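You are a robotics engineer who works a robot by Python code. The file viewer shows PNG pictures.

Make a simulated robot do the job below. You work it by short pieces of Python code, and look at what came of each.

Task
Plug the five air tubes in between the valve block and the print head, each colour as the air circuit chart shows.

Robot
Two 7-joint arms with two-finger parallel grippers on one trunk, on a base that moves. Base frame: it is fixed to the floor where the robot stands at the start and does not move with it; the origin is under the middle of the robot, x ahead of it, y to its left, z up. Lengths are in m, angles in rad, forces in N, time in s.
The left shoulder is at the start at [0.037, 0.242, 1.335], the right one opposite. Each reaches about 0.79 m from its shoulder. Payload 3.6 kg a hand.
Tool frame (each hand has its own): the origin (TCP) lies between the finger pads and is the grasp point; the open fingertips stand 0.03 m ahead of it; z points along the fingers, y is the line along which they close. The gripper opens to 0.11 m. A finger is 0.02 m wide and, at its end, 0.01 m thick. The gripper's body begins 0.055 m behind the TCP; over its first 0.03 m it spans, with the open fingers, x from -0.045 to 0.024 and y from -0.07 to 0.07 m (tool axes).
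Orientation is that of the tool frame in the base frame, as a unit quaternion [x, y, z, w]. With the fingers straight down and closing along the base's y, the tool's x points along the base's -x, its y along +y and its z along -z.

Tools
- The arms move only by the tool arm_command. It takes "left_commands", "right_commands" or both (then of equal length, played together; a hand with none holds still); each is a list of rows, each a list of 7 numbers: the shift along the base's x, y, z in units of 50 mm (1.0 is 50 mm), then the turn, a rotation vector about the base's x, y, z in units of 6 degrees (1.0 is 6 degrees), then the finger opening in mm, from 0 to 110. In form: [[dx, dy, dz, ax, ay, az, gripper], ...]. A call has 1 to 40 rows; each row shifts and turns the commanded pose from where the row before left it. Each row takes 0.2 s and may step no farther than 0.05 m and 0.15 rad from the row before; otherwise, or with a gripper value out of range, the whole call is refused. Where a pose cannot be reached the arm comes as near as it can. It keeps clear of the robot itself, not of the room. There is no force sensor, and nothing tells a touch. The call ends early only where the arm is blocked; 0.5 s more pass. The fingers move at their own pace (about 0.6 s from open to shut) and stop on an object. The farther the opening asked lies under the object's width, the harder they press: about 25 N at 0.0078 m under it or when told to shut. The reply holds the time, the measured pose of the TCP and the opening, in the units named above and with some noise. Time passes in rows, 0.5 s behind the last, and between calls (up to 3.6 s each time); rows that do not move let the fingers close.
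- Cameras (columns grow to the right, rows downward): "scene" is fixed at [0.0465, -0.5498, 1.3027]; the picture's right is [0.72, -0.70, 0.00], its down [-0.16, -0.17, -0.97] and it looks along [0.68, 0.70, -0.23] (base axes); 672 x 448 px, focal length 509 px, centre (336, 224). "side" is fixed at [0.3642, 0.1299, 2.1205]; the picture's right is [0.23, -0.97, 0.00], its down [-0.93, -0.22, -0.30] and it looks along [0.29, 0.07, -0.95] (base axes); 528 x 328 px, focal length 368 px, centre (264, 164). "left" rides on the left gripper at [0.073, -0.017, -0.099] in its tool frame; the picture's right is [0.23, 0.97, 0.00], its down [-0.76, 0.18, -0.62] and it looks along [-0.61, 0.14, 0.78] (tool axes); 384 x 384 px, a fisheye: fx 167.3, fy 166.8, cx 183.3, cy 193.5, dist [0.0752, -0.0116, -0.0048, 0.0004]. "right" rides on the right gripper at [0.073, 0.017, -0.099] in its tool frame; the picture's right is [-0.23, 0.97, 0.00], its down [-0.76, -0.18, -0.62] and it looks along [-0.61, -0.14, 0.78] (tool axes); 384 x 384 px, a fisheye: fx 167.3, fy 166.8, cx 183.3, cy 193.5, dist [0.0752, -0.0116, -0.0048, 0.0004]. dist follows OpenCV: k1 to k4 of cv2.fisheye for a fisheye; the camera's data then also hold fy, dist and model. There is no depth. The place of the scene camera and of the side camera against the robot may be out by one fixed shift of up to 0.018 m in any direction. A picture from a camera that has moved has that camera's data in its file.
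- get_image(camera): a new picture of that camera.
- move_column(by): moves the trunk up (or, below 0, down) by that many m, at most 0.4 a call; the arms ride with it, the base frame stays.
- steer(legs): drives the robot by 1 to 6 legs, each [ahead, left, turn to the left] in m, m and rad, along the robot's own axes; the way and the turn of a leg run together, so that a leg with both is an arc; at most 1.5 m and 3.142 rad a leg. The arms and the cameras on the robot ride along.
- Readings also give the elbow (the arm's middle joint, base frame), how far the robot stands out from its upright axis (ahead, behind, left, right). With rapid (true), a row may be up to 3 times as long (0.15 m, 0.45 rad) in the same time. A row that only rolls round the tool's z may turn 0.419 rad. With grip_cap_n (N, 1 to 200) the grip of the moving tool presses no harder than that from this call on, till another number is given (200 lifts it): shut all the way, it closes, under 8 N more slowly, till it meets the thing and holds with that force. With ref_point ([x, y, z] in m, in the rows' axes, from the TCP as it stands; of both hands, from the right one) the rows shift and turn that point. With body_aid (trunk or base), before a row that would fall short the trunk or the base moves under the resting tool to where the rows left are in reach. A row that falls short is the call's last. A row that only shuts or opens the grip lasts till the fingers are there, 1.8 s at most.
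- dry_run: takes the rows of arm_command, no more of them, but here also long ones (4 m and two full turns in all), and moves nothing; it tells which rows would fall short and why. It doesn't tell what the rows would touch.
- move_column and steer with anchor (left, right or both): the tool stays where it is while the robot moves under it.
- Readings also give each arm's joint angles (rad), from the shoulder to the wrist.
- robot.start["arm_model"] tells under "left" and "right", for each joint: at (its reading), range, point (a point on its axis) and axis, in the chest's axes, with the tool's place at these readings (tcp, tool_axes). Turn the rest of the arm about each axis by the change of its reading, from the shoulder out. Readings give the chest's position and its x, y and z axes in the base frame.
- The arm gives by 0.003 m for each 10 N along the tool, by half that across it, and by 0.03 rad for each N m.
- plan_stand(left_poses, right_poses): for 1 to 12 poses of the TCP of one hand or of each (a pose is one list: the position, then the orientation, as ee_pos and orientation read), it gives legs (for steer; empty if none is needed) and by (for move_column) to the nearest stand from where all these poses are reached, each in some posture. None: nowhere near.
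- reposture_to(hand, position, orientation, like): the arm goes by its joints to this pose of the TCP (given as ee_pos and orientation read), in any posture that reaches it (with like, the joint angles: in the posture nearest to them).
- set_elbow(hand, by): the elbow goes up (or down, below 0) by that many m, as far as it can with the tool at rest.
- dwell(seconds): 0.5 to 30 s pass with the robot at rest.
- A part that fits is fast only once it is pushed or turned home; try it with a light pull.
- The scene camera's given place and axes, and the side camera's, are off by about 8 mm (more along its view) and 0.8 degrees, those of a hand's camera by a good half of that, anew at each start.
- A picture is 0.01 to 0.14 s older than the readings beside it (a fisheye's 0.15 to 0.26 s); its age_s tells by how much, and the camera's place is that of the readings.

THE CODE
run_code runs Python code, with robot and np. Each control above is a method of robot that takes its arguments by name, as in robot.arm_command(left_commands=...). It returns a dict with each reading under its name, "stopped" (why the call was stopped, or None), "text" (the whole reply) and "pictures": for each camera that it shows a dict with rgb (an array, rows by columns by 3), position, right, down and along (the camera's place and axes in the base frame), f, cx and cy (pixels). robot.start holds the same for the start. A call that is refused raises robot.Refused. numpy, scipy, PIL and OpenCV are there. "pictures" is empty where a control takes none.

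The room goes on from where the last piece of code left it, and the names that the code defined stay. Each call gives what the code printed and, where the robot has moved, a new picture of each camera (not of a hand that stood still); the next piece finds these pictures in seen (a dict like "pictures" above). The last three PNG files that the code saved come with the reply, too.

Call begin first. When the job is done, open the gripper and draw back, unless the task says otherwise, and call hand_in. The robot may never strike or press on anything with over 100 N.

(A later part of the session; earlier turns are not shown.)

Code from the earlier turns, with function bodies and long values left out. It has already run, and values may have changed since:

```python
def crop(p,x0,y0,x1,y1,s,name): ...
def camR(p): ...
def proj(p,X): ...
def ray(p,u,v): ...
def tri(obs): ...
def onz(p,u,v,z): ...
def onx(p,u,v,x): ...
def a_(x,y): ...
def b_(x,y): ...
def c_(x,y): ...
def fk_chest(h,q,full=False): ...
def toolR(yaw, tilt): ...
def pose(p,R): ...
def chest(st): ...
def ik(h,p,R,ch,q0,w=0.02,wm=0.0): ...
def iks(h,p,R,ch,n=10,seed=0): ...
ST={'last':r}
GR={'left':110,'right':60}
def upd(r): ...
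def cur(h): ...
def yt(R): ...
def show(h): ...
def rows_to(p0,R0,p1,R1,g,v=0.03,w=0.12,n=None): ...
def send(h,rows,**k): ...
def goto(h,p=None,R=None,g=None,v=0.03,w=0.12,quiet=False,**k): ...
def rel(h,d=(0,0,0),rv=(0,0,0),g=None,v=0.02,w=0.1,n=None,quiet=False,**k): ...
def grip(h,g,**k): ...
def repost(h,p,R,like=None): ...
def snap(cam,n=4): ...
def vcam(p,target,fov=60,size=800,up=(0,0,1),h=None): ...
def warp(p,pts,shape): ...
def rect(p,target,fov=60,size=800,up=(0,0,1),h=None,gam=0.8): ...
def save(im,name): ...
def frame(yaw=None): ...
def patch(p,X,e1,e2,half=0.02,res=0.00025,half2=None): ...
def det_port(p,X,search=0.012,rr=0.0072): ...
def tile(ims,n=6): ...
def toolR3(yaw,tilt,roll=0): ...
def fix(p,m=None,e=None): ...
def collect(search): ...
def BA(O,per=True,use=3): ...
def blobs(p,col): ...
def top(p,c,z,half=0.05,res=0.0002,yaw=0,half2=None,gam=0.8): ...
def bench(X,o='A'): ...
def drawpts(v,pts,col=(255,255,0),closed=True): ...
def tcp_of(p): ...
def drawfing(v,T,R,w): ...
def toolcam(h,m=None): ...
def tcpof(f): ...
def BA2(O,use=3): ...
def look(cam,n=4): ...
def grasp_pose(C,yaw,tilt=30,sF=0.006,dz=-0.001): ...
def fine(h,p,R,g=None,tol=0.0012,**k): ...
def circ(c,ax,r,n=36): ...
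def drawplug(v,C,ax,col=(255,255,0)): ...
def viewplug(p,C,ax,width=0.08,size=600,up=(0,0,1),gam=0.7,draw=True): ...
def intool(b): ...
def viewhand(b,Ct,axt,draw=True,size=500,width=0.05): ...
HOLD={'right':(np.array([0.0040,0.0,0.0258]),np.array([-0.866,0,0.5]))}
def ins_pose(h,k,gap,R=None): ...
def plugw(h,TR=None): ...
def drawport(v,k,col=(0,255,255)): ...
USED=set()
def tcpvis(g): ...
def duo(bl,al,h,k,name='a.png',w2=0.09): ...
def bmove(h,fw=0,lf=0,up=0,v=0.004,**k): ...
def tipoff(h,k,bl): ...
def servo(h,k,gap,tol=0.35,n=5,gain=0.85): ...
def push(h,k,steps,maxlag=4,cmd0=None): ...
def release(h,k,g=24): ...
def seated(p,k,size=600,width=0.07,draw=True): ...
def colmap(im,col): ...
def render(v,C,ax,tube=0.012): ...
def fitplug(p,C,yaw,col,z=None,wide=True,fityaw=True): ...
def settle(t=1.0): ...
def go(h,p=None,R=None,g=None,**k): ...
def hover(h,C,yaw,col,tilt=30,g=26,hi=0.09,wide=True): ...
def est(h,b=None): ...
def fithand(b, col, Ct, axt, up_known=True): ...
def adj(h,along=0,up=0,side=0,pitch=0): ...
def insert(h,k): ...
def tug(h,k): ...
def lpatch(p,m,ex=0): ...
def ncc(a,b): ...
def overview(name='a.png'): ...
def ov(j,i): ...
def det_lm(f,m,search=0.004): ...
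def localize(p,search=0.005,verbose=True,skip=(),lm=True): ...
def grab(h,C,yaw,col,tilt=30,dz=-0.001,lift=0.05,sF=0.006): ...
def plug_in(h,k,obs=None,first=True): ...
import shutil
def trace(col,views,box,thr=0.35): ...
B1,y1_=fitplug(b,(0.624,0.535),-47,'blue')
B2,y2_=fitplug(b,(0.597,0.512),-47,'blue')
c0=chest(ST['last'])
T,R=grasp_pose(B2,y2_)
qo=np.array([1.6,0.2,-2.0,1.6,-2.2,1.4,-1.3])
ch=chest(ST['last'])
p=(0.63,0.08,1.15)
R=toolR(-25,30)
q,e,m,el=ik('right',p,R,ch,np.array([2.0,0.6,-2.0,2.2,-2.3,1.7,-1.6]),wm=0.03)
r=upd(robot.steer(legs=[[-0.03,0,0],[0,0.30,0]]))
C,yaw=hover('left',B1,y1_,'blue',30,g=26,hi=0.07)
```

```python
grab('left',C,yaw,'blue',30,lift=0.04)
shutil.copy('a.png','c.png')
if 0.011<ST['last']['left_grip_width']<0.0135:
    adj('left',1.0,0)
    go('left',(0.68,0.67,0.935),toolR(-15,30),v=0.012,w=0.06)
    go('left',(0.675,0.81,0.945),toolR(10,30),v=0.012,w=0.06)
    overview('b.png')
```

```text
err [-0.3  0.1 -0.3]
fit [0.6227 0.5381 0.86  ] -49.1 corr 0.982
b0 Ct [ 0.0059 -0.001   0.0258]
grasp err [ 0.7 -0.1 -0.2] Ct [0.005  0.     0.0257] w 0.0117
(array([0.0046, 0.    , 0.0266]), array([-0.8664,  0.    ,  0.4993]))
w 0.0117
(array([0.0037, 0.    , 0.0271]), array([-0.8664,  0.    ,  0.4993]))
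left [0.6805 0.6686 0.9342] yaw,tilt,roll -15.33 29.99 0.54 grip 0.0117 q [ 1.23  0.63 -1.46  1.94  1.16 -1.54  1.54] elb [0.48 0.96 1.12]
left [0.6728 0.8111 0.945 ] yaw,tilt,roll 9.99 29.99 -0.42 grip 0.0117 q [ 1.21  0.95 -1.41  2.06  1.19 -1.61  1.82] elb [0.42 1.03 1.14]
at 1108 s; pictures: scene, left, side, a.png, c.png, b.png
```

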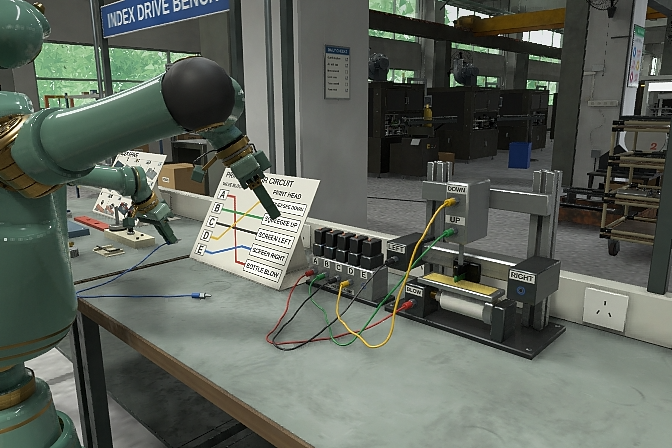

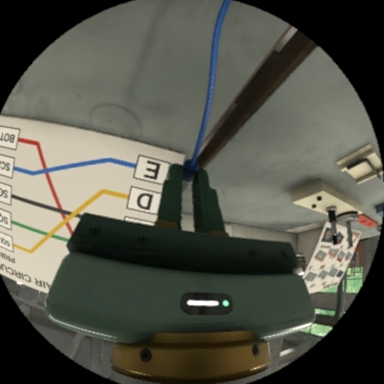

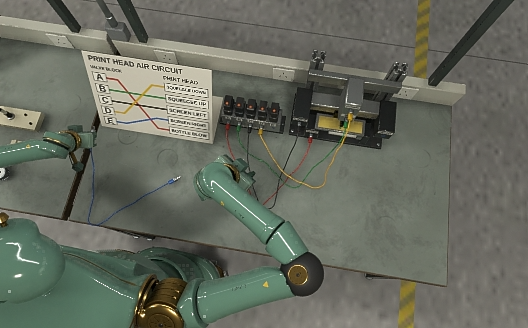

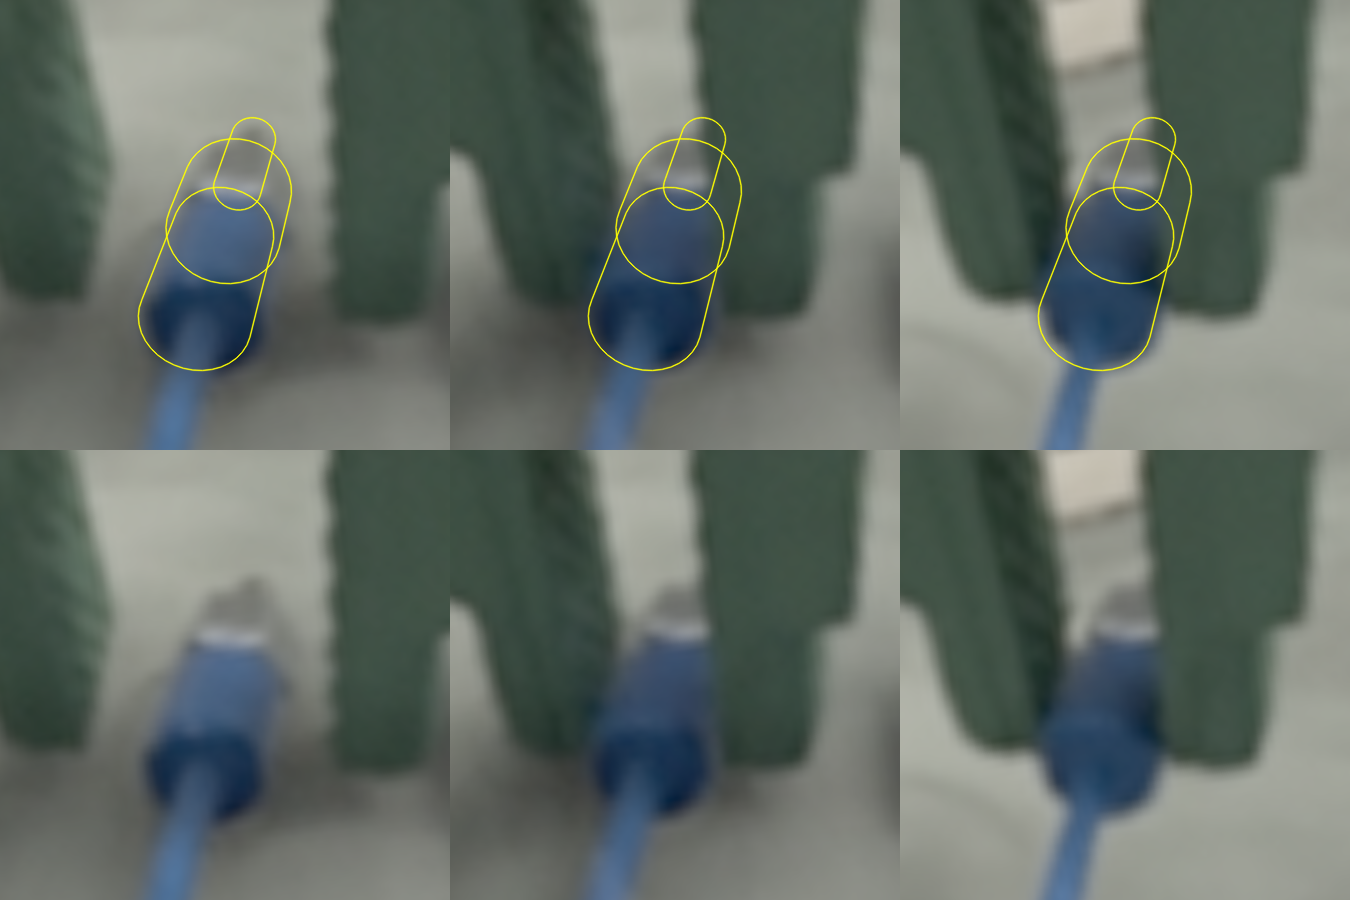

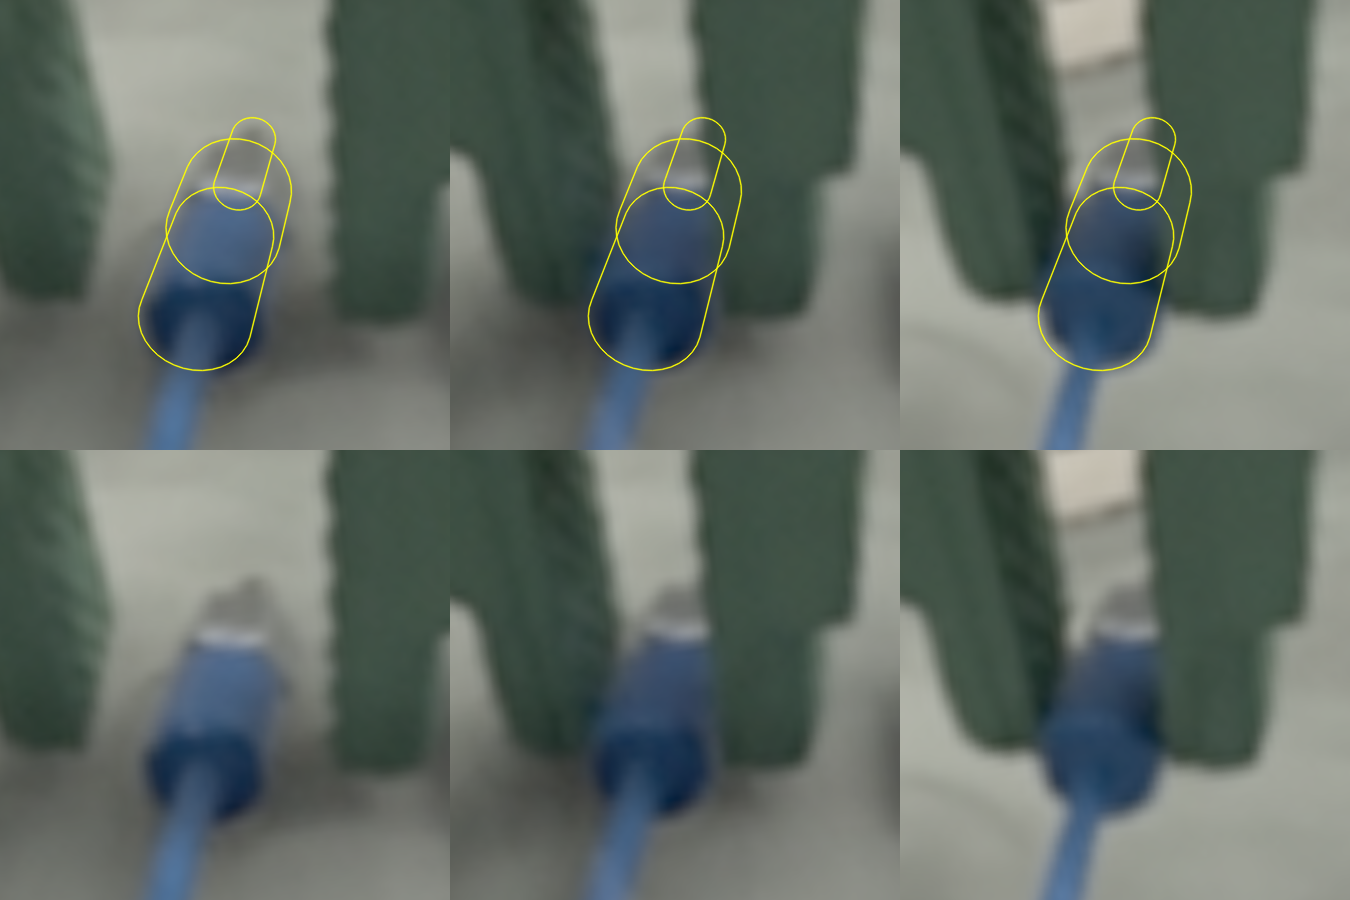

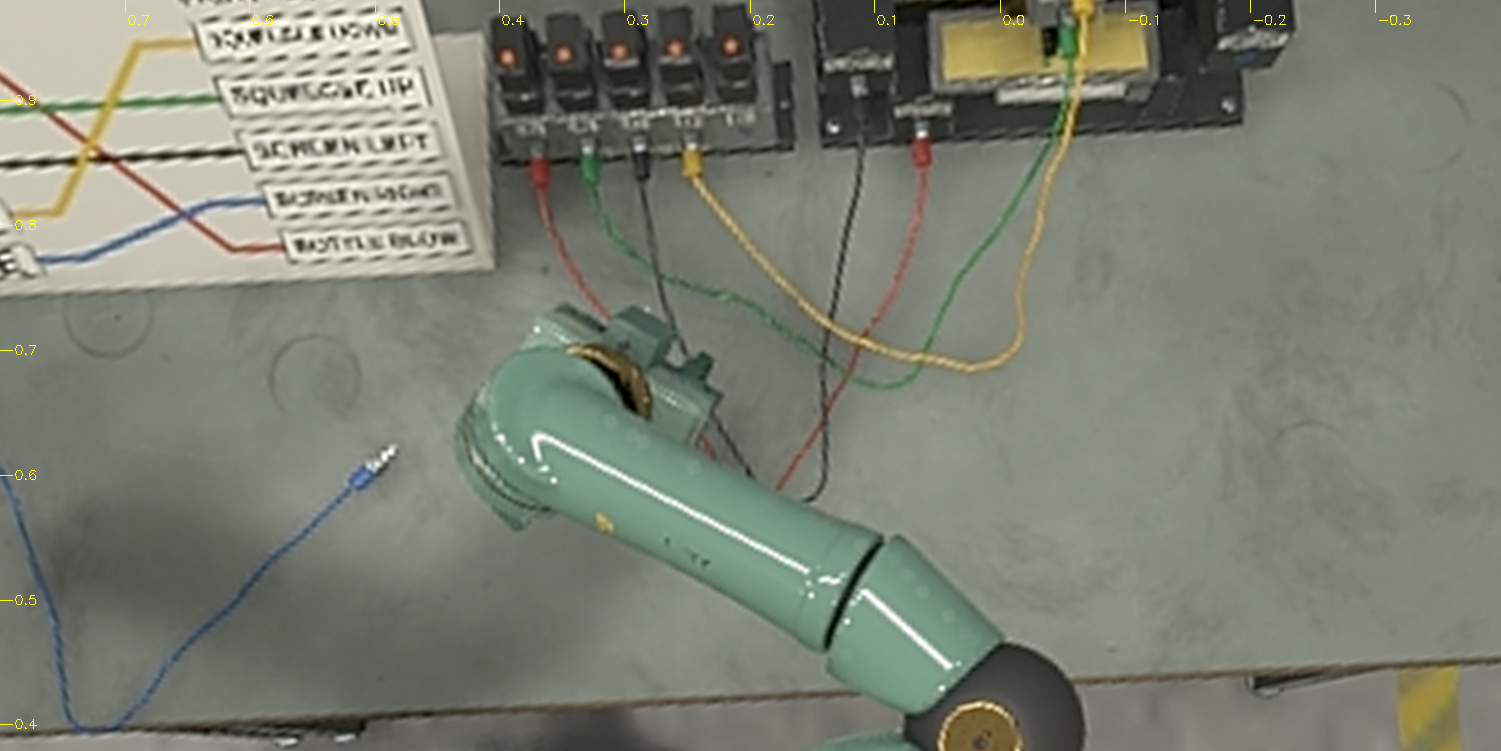

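```python
import inspect
show('left');show('right')
print(B2,y2_,USED,HOLD)
overview('a.png')
```

```text
left [0.6729 0.8111 0.945 ] yaw,tilt,roll 9.99 29.99 -0.42 grip 0.0117 q [ 1.21  0.95 -1.41  2.06  1.19 -1.61  1.82] elb [0.42 1.03 1.14]
right [0.6216 0.2387 1.1193] yaw,tilt,roll -30.01 29.67 0.28 grip 0.0265 q [ 2.36  1.12 -2.14  2.29 -2.39  1.76 -2.01] elb [0.38 0.05 1.32]
[0.5959 0.5142 0.86  ] -48.77662204883458 {'UP', 'B', 'C', 'BLOW', 'LEFT', 'DOWN', 'D', 'A'} {'right': (array([0.0038, 0.    , 0.0261]), array([-0.8631,  0.    ,  0.505 ])), 'left': (array([0.0037, 0.    , 0.0271]), array([-0.8664,  0.    ,  0.4993]))}
at 1109 s; pictures: scene, side, a.png
```

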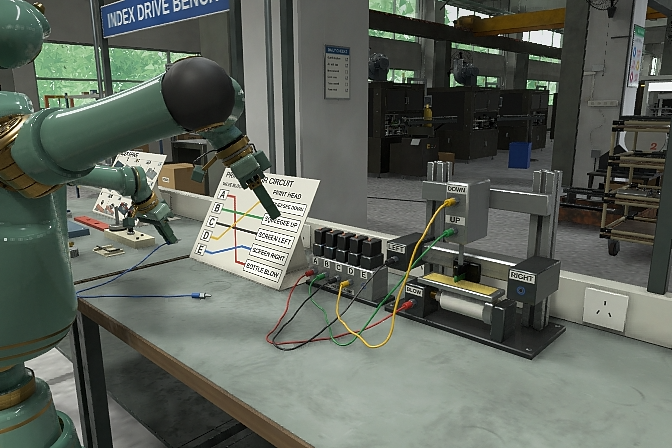

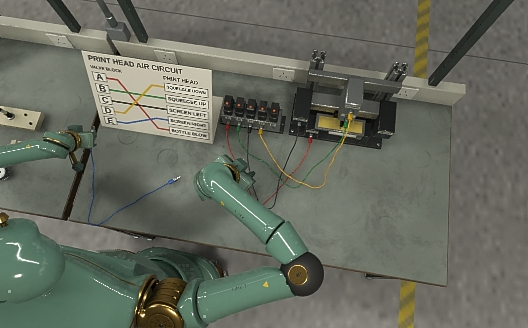

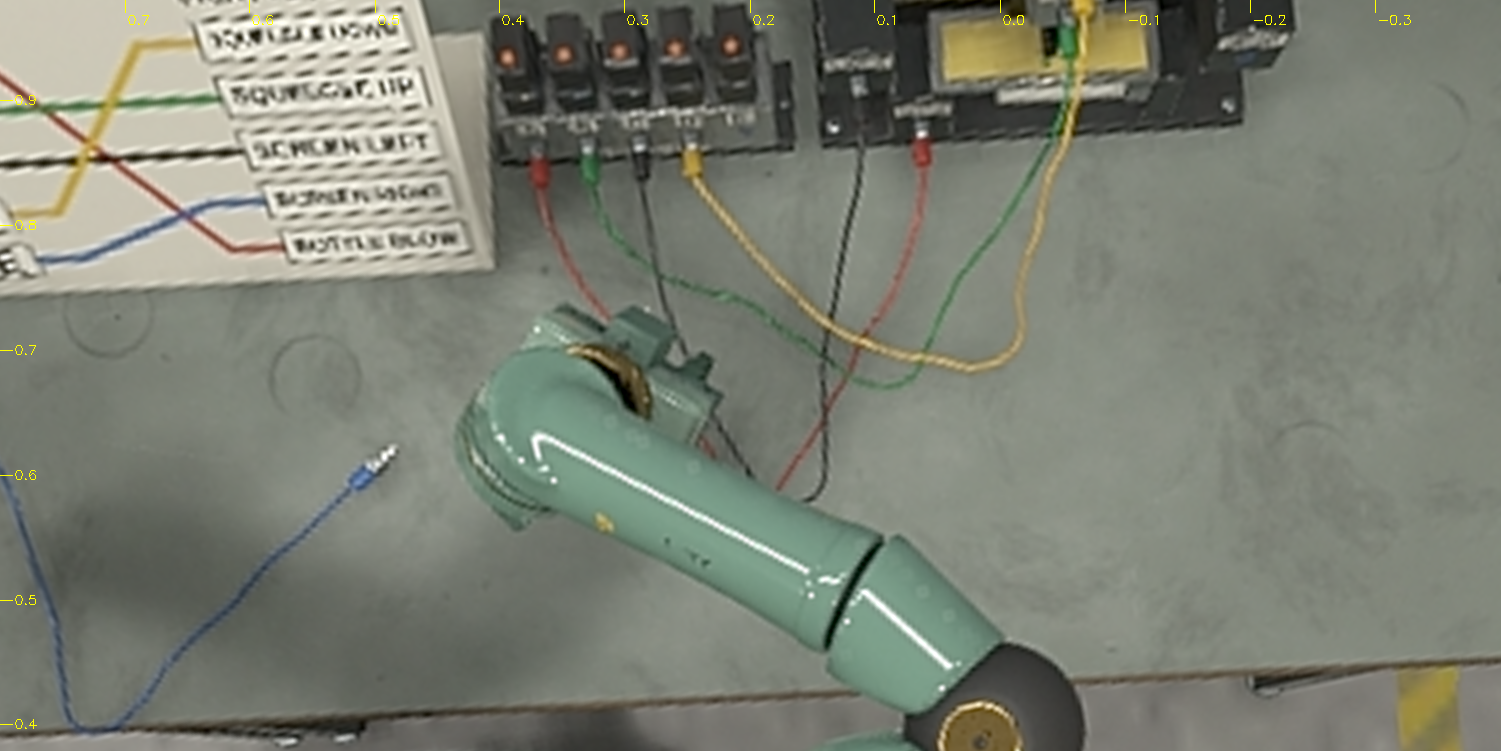

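```python
go('right',[0.60,0.45,1.02],toolR(-45,30),26)
C,yaw=hover('right',B2,y2_,'blue',30,g=26,hi=0.07)
print(C,yaw);show('right')
```

```text
!! off by [-0.0018  0.0049 -0.0007]
right [0.5982 0.4549 1.0193] yaw,tilt,roll -44.66 30.34 -0.33 grip 0.0265 q [ 1.94  0.28 -1.98  2.07 -2.44  1.96 -1.21] elb [0.55 0.26 1.3 ]
right [0.5911 0.5207 0.9155] yaw,tilt,roll -49.05 30.26 0.17 grip 0.0265 q [ 1.67  0.02 -2.06  1.77 -2.55  1.91 -1.05] elb [0.56 0.34 1.22]
fit [0.5972 0.5145 0.86  ] -48.0 corr 0.975
[0.5972 0.5145 0.86  ] -48.002108551229995
right [0.5911 0.5207 0.9155] yaw,tilt,roll -49.05 30.26 0.17 grip 0.0265 q [ 1.67  0.02 -2.06  1.77 -2.55  1.91 -1.05] elb [0.56 0.34 1.22]
at 1121 s; pictures: scene, right, side, a.png
```

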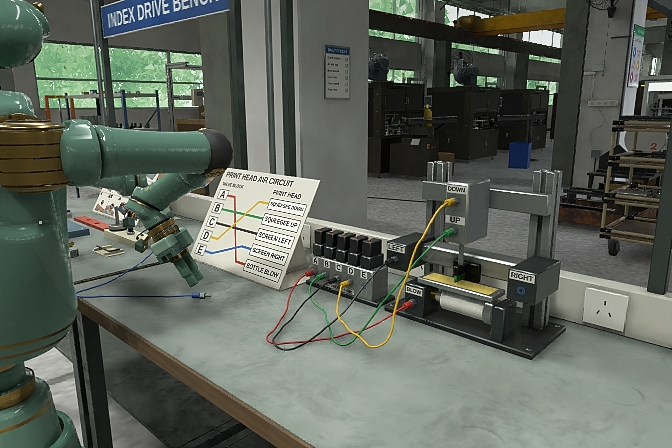

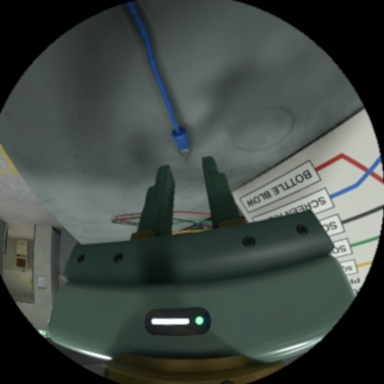

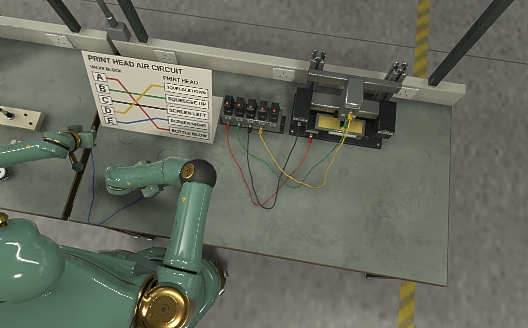

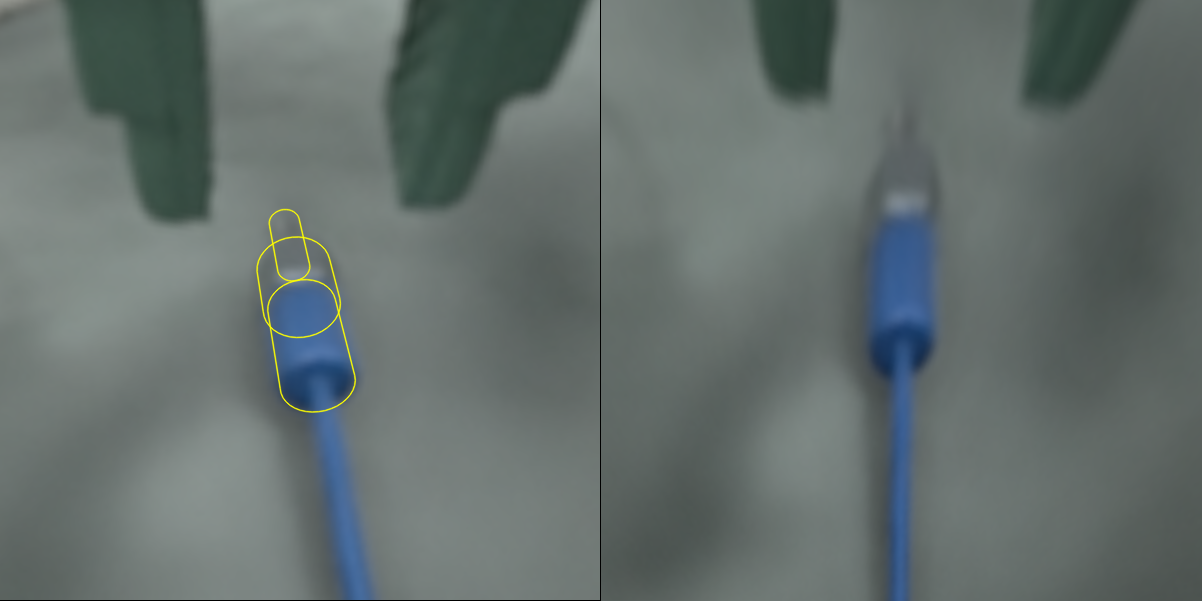

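```python
grab('right',C,yaw,'blue',30);show('right');show('left')
```

```text
err [ 2.6 -0.9  0.5]
fit [0.5955 0.5141 0.86  ] -48.0 corr 0.985
b0 Ct [ 0.0057 -0.0015  0.0255]
grasp err [1.3 0.5 0.7] Ct [0.0056 0.     0.0265] w 0.0121
(array([0.0052, 0.    , 0.0274]), array([-0.8651,  0.    ,  0.5017]))
w 0.0121
right [0.5922 0.5212 0.9345] yaw,tilt,roll -48.0 30.16 0.11 grip 0.0121 q [ 1.7   0.03 -2.04  1.8  -2.53  1.93 -1.08] elb [0.56 0.33 1.23]
left [0.6733 0.8116 0.9444] yaw,tilt,roll 10.1 29.99 -0.45 grip 0.0116 q [ 1.2   0.95 -1.42  2.05  1.19 -1.6   1.82] elb [0.42 1.04 1.14]
at 1134 s; pictures: scene, right, side, a.png
```

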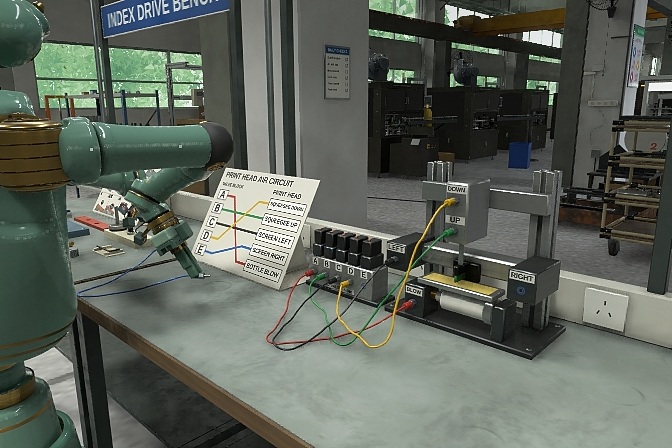

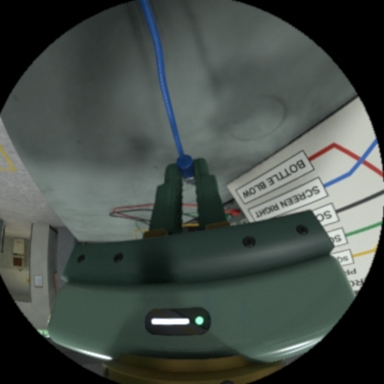

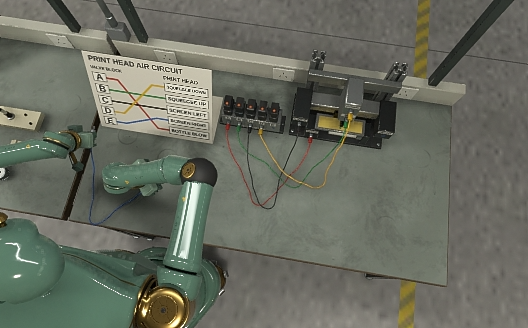

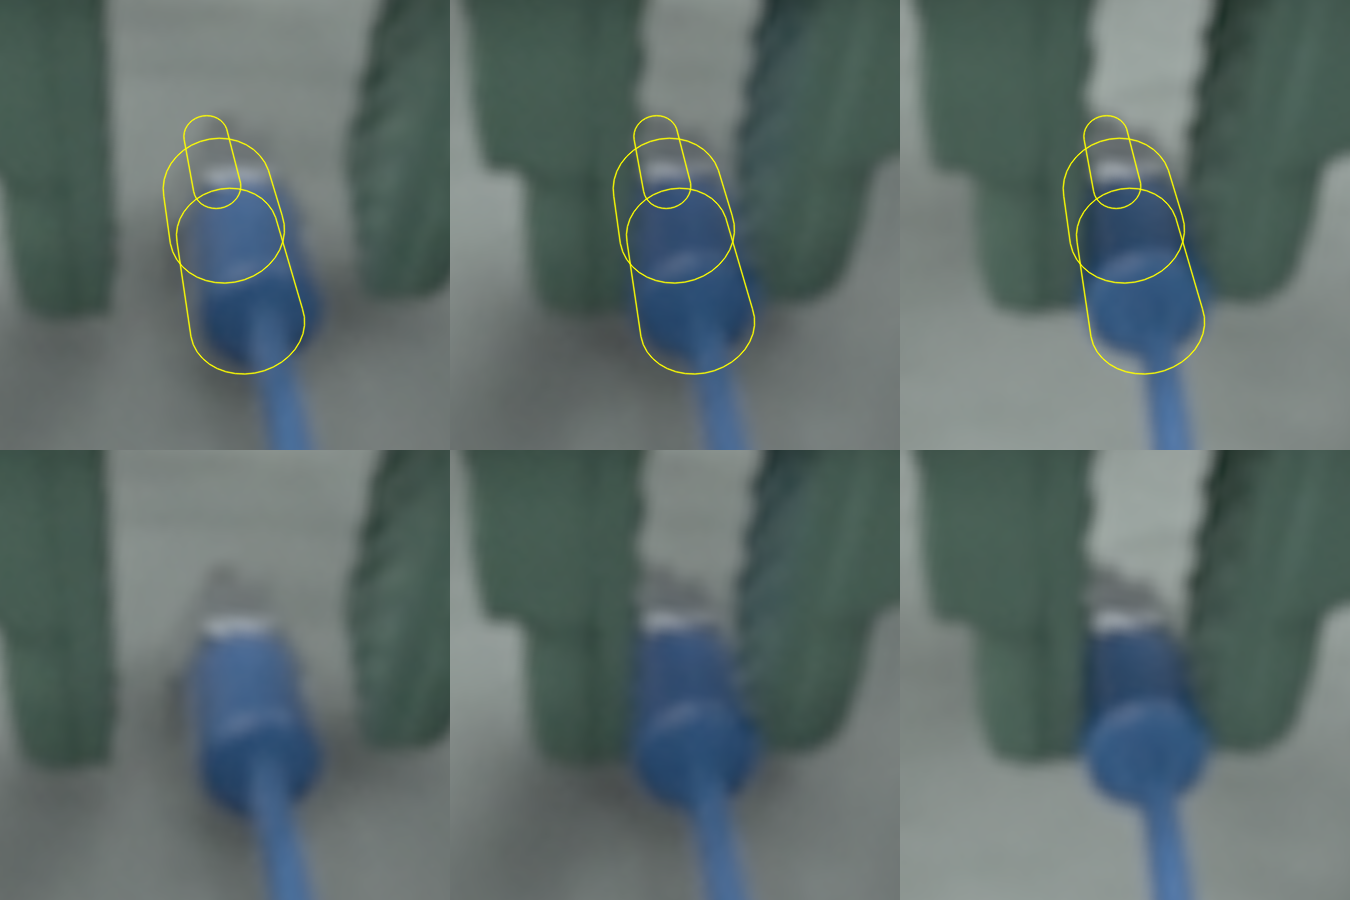

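```python
b=look('right',5)
Ct,axt=HOLD['right']
L=[]
for C_ in [(0.0038,0,0.0264),(0.0045,0,0.0262),(0.0052,0,0.0255)]:
    L.append(viewhand(b,np.array(C_),axt,True,size=450))
save(tile(L,3),'a.png')
```

```text
at 1137 s; pictures: scene, side, a.png
```

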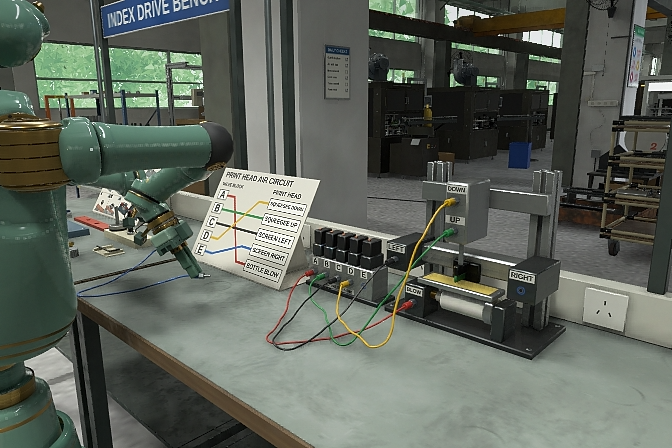

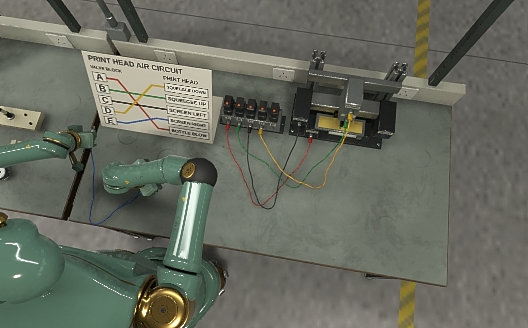

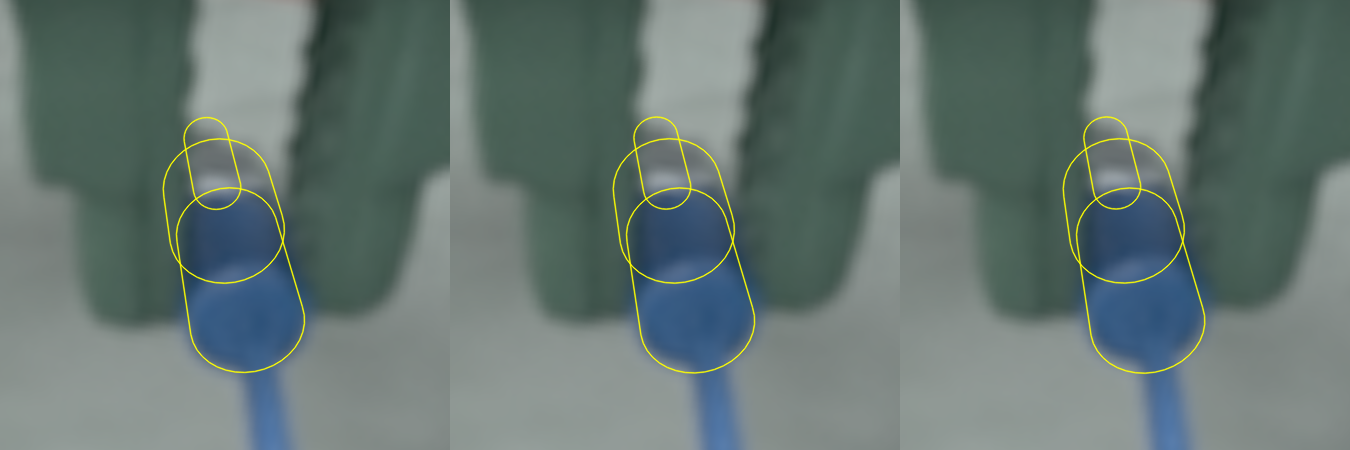

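```python
HOLD['right']=(np.array([0.0039,0,0.0265]),HOLD['right'][1])
def rows2(pl,Rl,pr,Rr,v=0.02,w=0.08):
    settle(0.5);a,Ra=cur('left');b,Rb=cur('right')
    n=max(len(rows_to(a,Ra,pl,Rl,0,v,w)),len(rows_to(b,Rb,pr,Rr,0,v,w)))
    return rows_to(a,Ra,pl,Rl,GR['left'],n=n),rows_to(b,Rb,pr,Rr,GR['right'],n=n)
def go2(pl,Rl,pr,Rr,v=0.02,w=0.08,dry=False):
    l,r=rows2(pl,Rl,pr,Rr,v,w)
    if dry:print(robot.dry_run(left_commands=l,right_commands=r)['text']);return
    o=upd(robot.arm_command(left_commands=l,right_commands=r));settle(1.0);print(o['stopped']);show('left');show('right')
print(GR)
go2([0.62,0.72,1.13],toolR(3,30),[0.61,0.33,1.13],toolR(-5,30),dry=True)
```

```text
{'left': 0.0, 'right': 0.0}
every row is in reach
at 1137 s; pictures: scene, side
```

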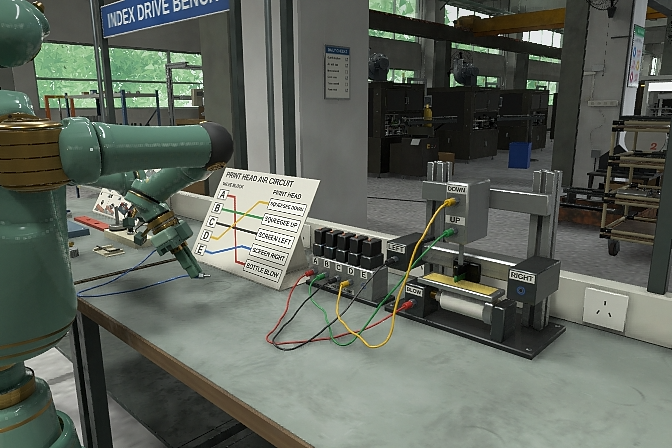

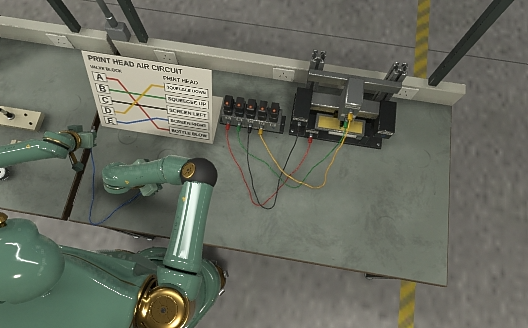

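```python
go2([0.62,0.72,1.13],toolR(3,30),[0.61,0.33,1.13],toolR(-5,30),v=0.012)
save(tile([viewhand(look(h,3),*HOLD[h],size=450) for h in('left','right')],2),'a.png')
```

```text
None
left [0.6208 0.7193 1.1304] yaw,tilt,roll 3.09 30.05 0.0 grip 0.0116 q [ 1.71  0.77 -1.38  2.28  1.92 -2.1   2.21] elb [0.48 1.   1.25]
right [0.6117 0.3301 1.1284] yaw,tilt,roll -5.0 29.69 -0.1 grip 0.0121 q [ 2.31  0.97 -2.05  2.37 -2.27  1.56 -2.09] elb [0.41 0.07 1.34]
at 1147 s; pictures: scene, right, left, side, a.png
```

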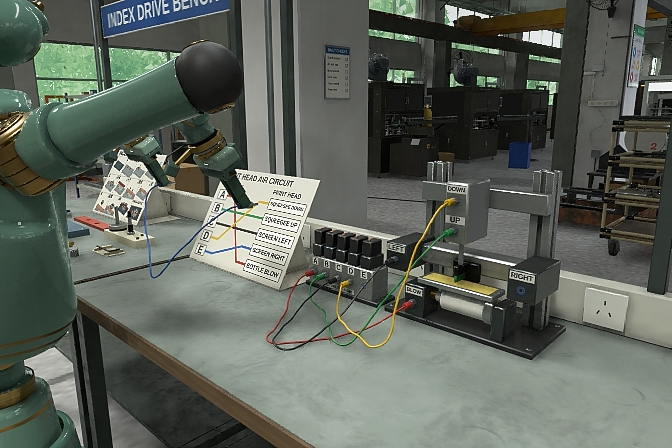

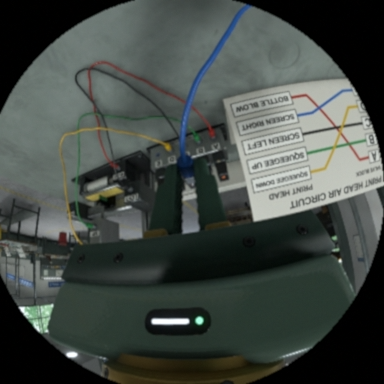

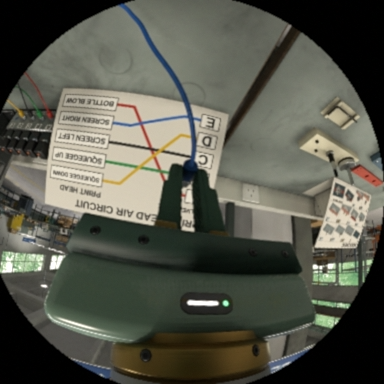

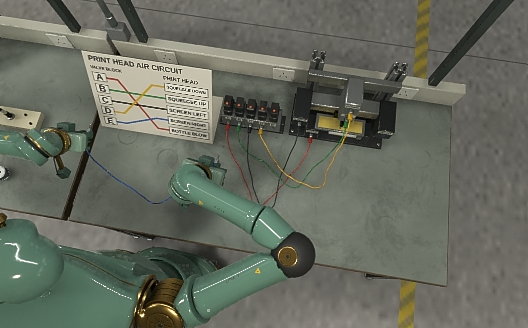

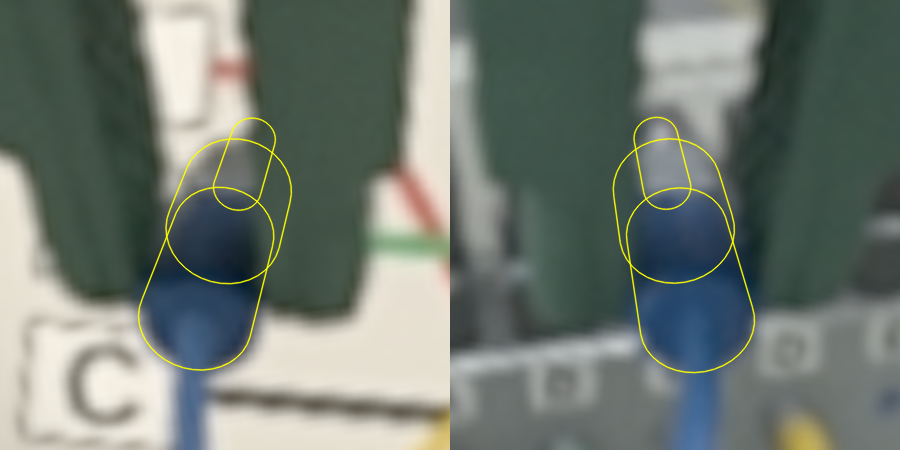

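```python
r=upd(robot.steer(legs=[[0,-0.45,0]]));print(r['text'][:1500]);settle(1.0);show('left');show('right')
```

```text
time_s: 1150.3
left_ee_pos: [0.6251, 0.2614, 1.1299]
left_orientation: [-0.027, 0.965, 0.007, 0.26]
left_grip_width: 0.0116
left_joint angles: [1.712, 0.768, -1.381, 2.279, 1.916, -2.096, 2.213]
left_elbow: [0.4856, 0.5367, 1.2498]
right_ee_pos: [0.6168, -0.1277, 1.1283]
right_orientation: [0.038, 0.966, -0.012, 0.256]
right_grip_width: 0.0121
right_joint angles: [2.314, 0.972, -2.051, 2.368, -2.265, 1.553, -2.105]
right_elbow: [0.418, -0.3857, 1.342]
trunk travel left (down, up): [-0.35, 0.413]
robot x, y, heading: [0.1874, 0.1028, 0.012]
stands out: [0.464, 0.312, 0.504, 0.556]
chest position: [0.227, 0.0987, 1.2377]
chest axes: [[0.9942, 0.0118, -0.1067], [-0.0118, 0.9999, 0.0004], [0.1067, 0.0009, 0.9943]]
left [0.6253 0.2628 1.131 ] yaw,tilt,roll 3.2 30.16 -0.03 grip 0.0116 q [ 1.71  0.77 -1.38  2.28  1.92 -2.1   2.21] elb [0.49 0.54 1.25]
right [ 0.6175 -0.1266  1.1285] yaw,tilt,roll -4.56 29.69 -0.21 grip 0.0121 q [ 2.31  0.97 -2.05  2.37 -2.26  1.55 -2.1 ] elb [ 0.42 -0.38  1.34]
at 1151 s; pictures: scene, right, left, side
```

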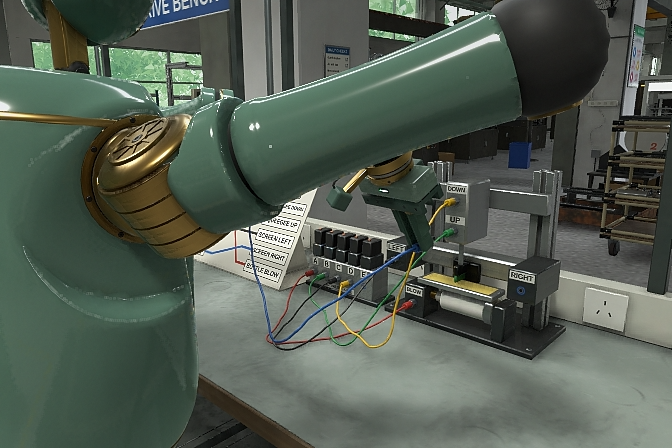

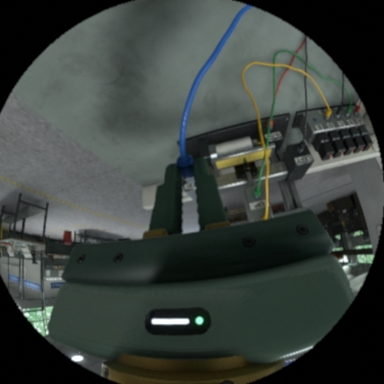

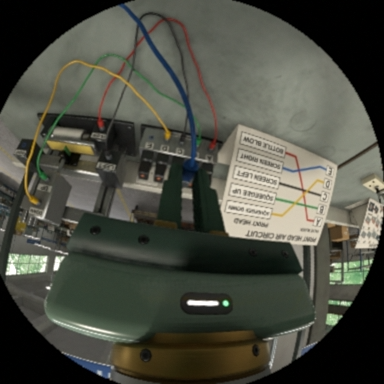

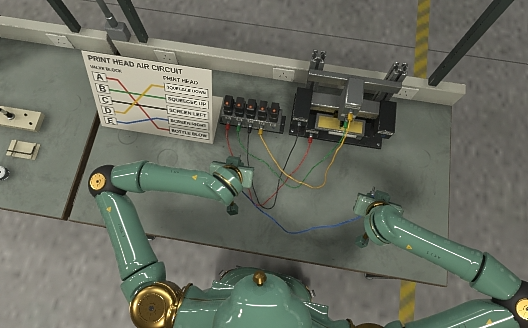

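```python
r=upd(robot.steer(legs=[[0.03,0,0]]));print(r['stopped'],r['robot x, y, heading'] if 'robot x, y, heading' in r else r['text']);settle(1.0);show('left');show('right')
TL,RL=ins_pose('left','E',-0.025);TR_,RR=ins_pose('right','RIGHT',-0.025)
print(TL,TR_)
go2(TL,RL,TR_,RR,dry=True)
```

```text
None [0.2138, 0.0968, 0.01]
left [0.6553 0.2636 1.1304] yaw,tilt,roll 3.31 30.02 -0.06 grip 0.0116 q [ 1.71  0.77 -1.38  2.28  1.92 -2.1   2.21] elb [0.51 0.54 1.25]
right [ 0.6452 -0.1258  1.1276] yaw,tilt,roll -4.56 29.69 -0.21 grip 0.0121 q [ 2.31  0.97 -2.05  2.37 -2.26  1.55 -2.1 ] elb [ 0.45 -0.38  1.34]
[0.8384 0.2019 0.9219] [ 0.8579 -0.1666  1.0044]
every row is in reach
at 1154 s; pictures: scene, right, left, side
```

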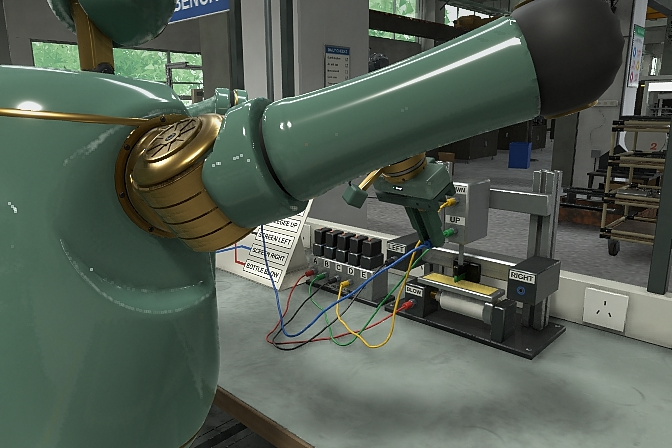

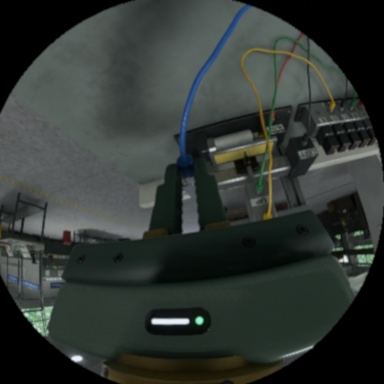

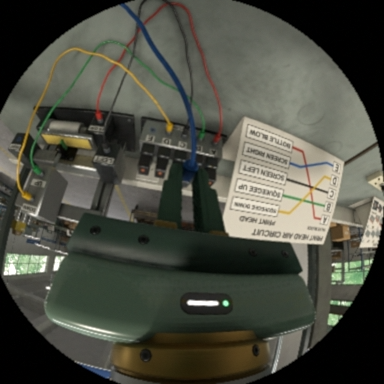

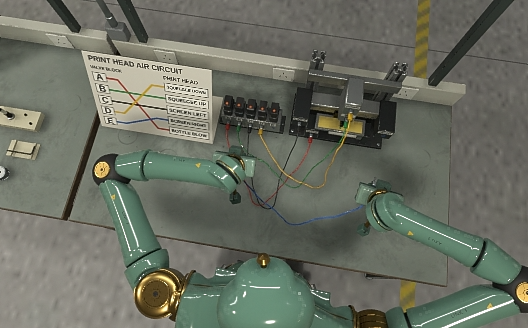

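```python
TL,RL=ins_pose('left','E',0.06);TR_,RR=ins_pose('right','RIGHT',0.05)
go2([0.66,0.215,1.04],RL,[0.66,-0.17,1.04],RR,v=0.012)
go2(TL+[0,0,0.06],RL,TR_,RR,v=0.012)
bl=localize(look('right',4));duo(bl,None,'right','RIGHT')
bl2=localize(look('left',4))
```

```text
None
left [0.6587 0.214  1.0415] yaw,tilt,roll 2.72 30.16 -0.02 grip 0.0116 q [ 1.51  0.61 -1.5   2.22  1.6  -2.04  2.28] elb [0.54 0.5  1.19]
right [ 0.6591 -0.1684  1.0397] yaw,tilt,roll 3.01 30.16 0.14 grip 0.0121 q [ 2.12  1.14 -2.19  2.34 -2.48  1.29 -2.21] elb [ 0.42 -0.42  1.28]
None
left [0.7516 0.1968 0.9802] yaw,tilt,roll 3.48 29.69 0.15 grip 0.0116 q [ 1.37  0.47 -1.45  1.8   1.35 -1.81  1.93] elb [0.55 0.46 1.14]
right [ 0.7833 -0.1738  1.0064] yaw,tilt,roll 3.01 30.16 0.14 grip 0.0121 q [ 1.97  0.88 -2.15  1.82 -2.24  1.02 -2.33] elb [ 0.49 -0.37  1.28]
loc right ['lBLOW'] e [ 0.54 -0.19  0.4   0.13 -0.32 -0.34] res [-0.02  0.06] sd [0.83 0.84 0.69]
tip in port frame mm [-49.45  -3.13   2.23] axis [0.   0.02]
loc left ['lA', 'lB', 'lC', 'lBLOW'] e [ 0.31  0.09  1.    0.29 -0.45  0.11] res [ 0.06  0.03  0.06  0.08 -0.17 -0.04  0.03  0.02] sd [0.46 0.49 0.46]
at 1166 s; pictures: scene, right, left, side, a.png
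```

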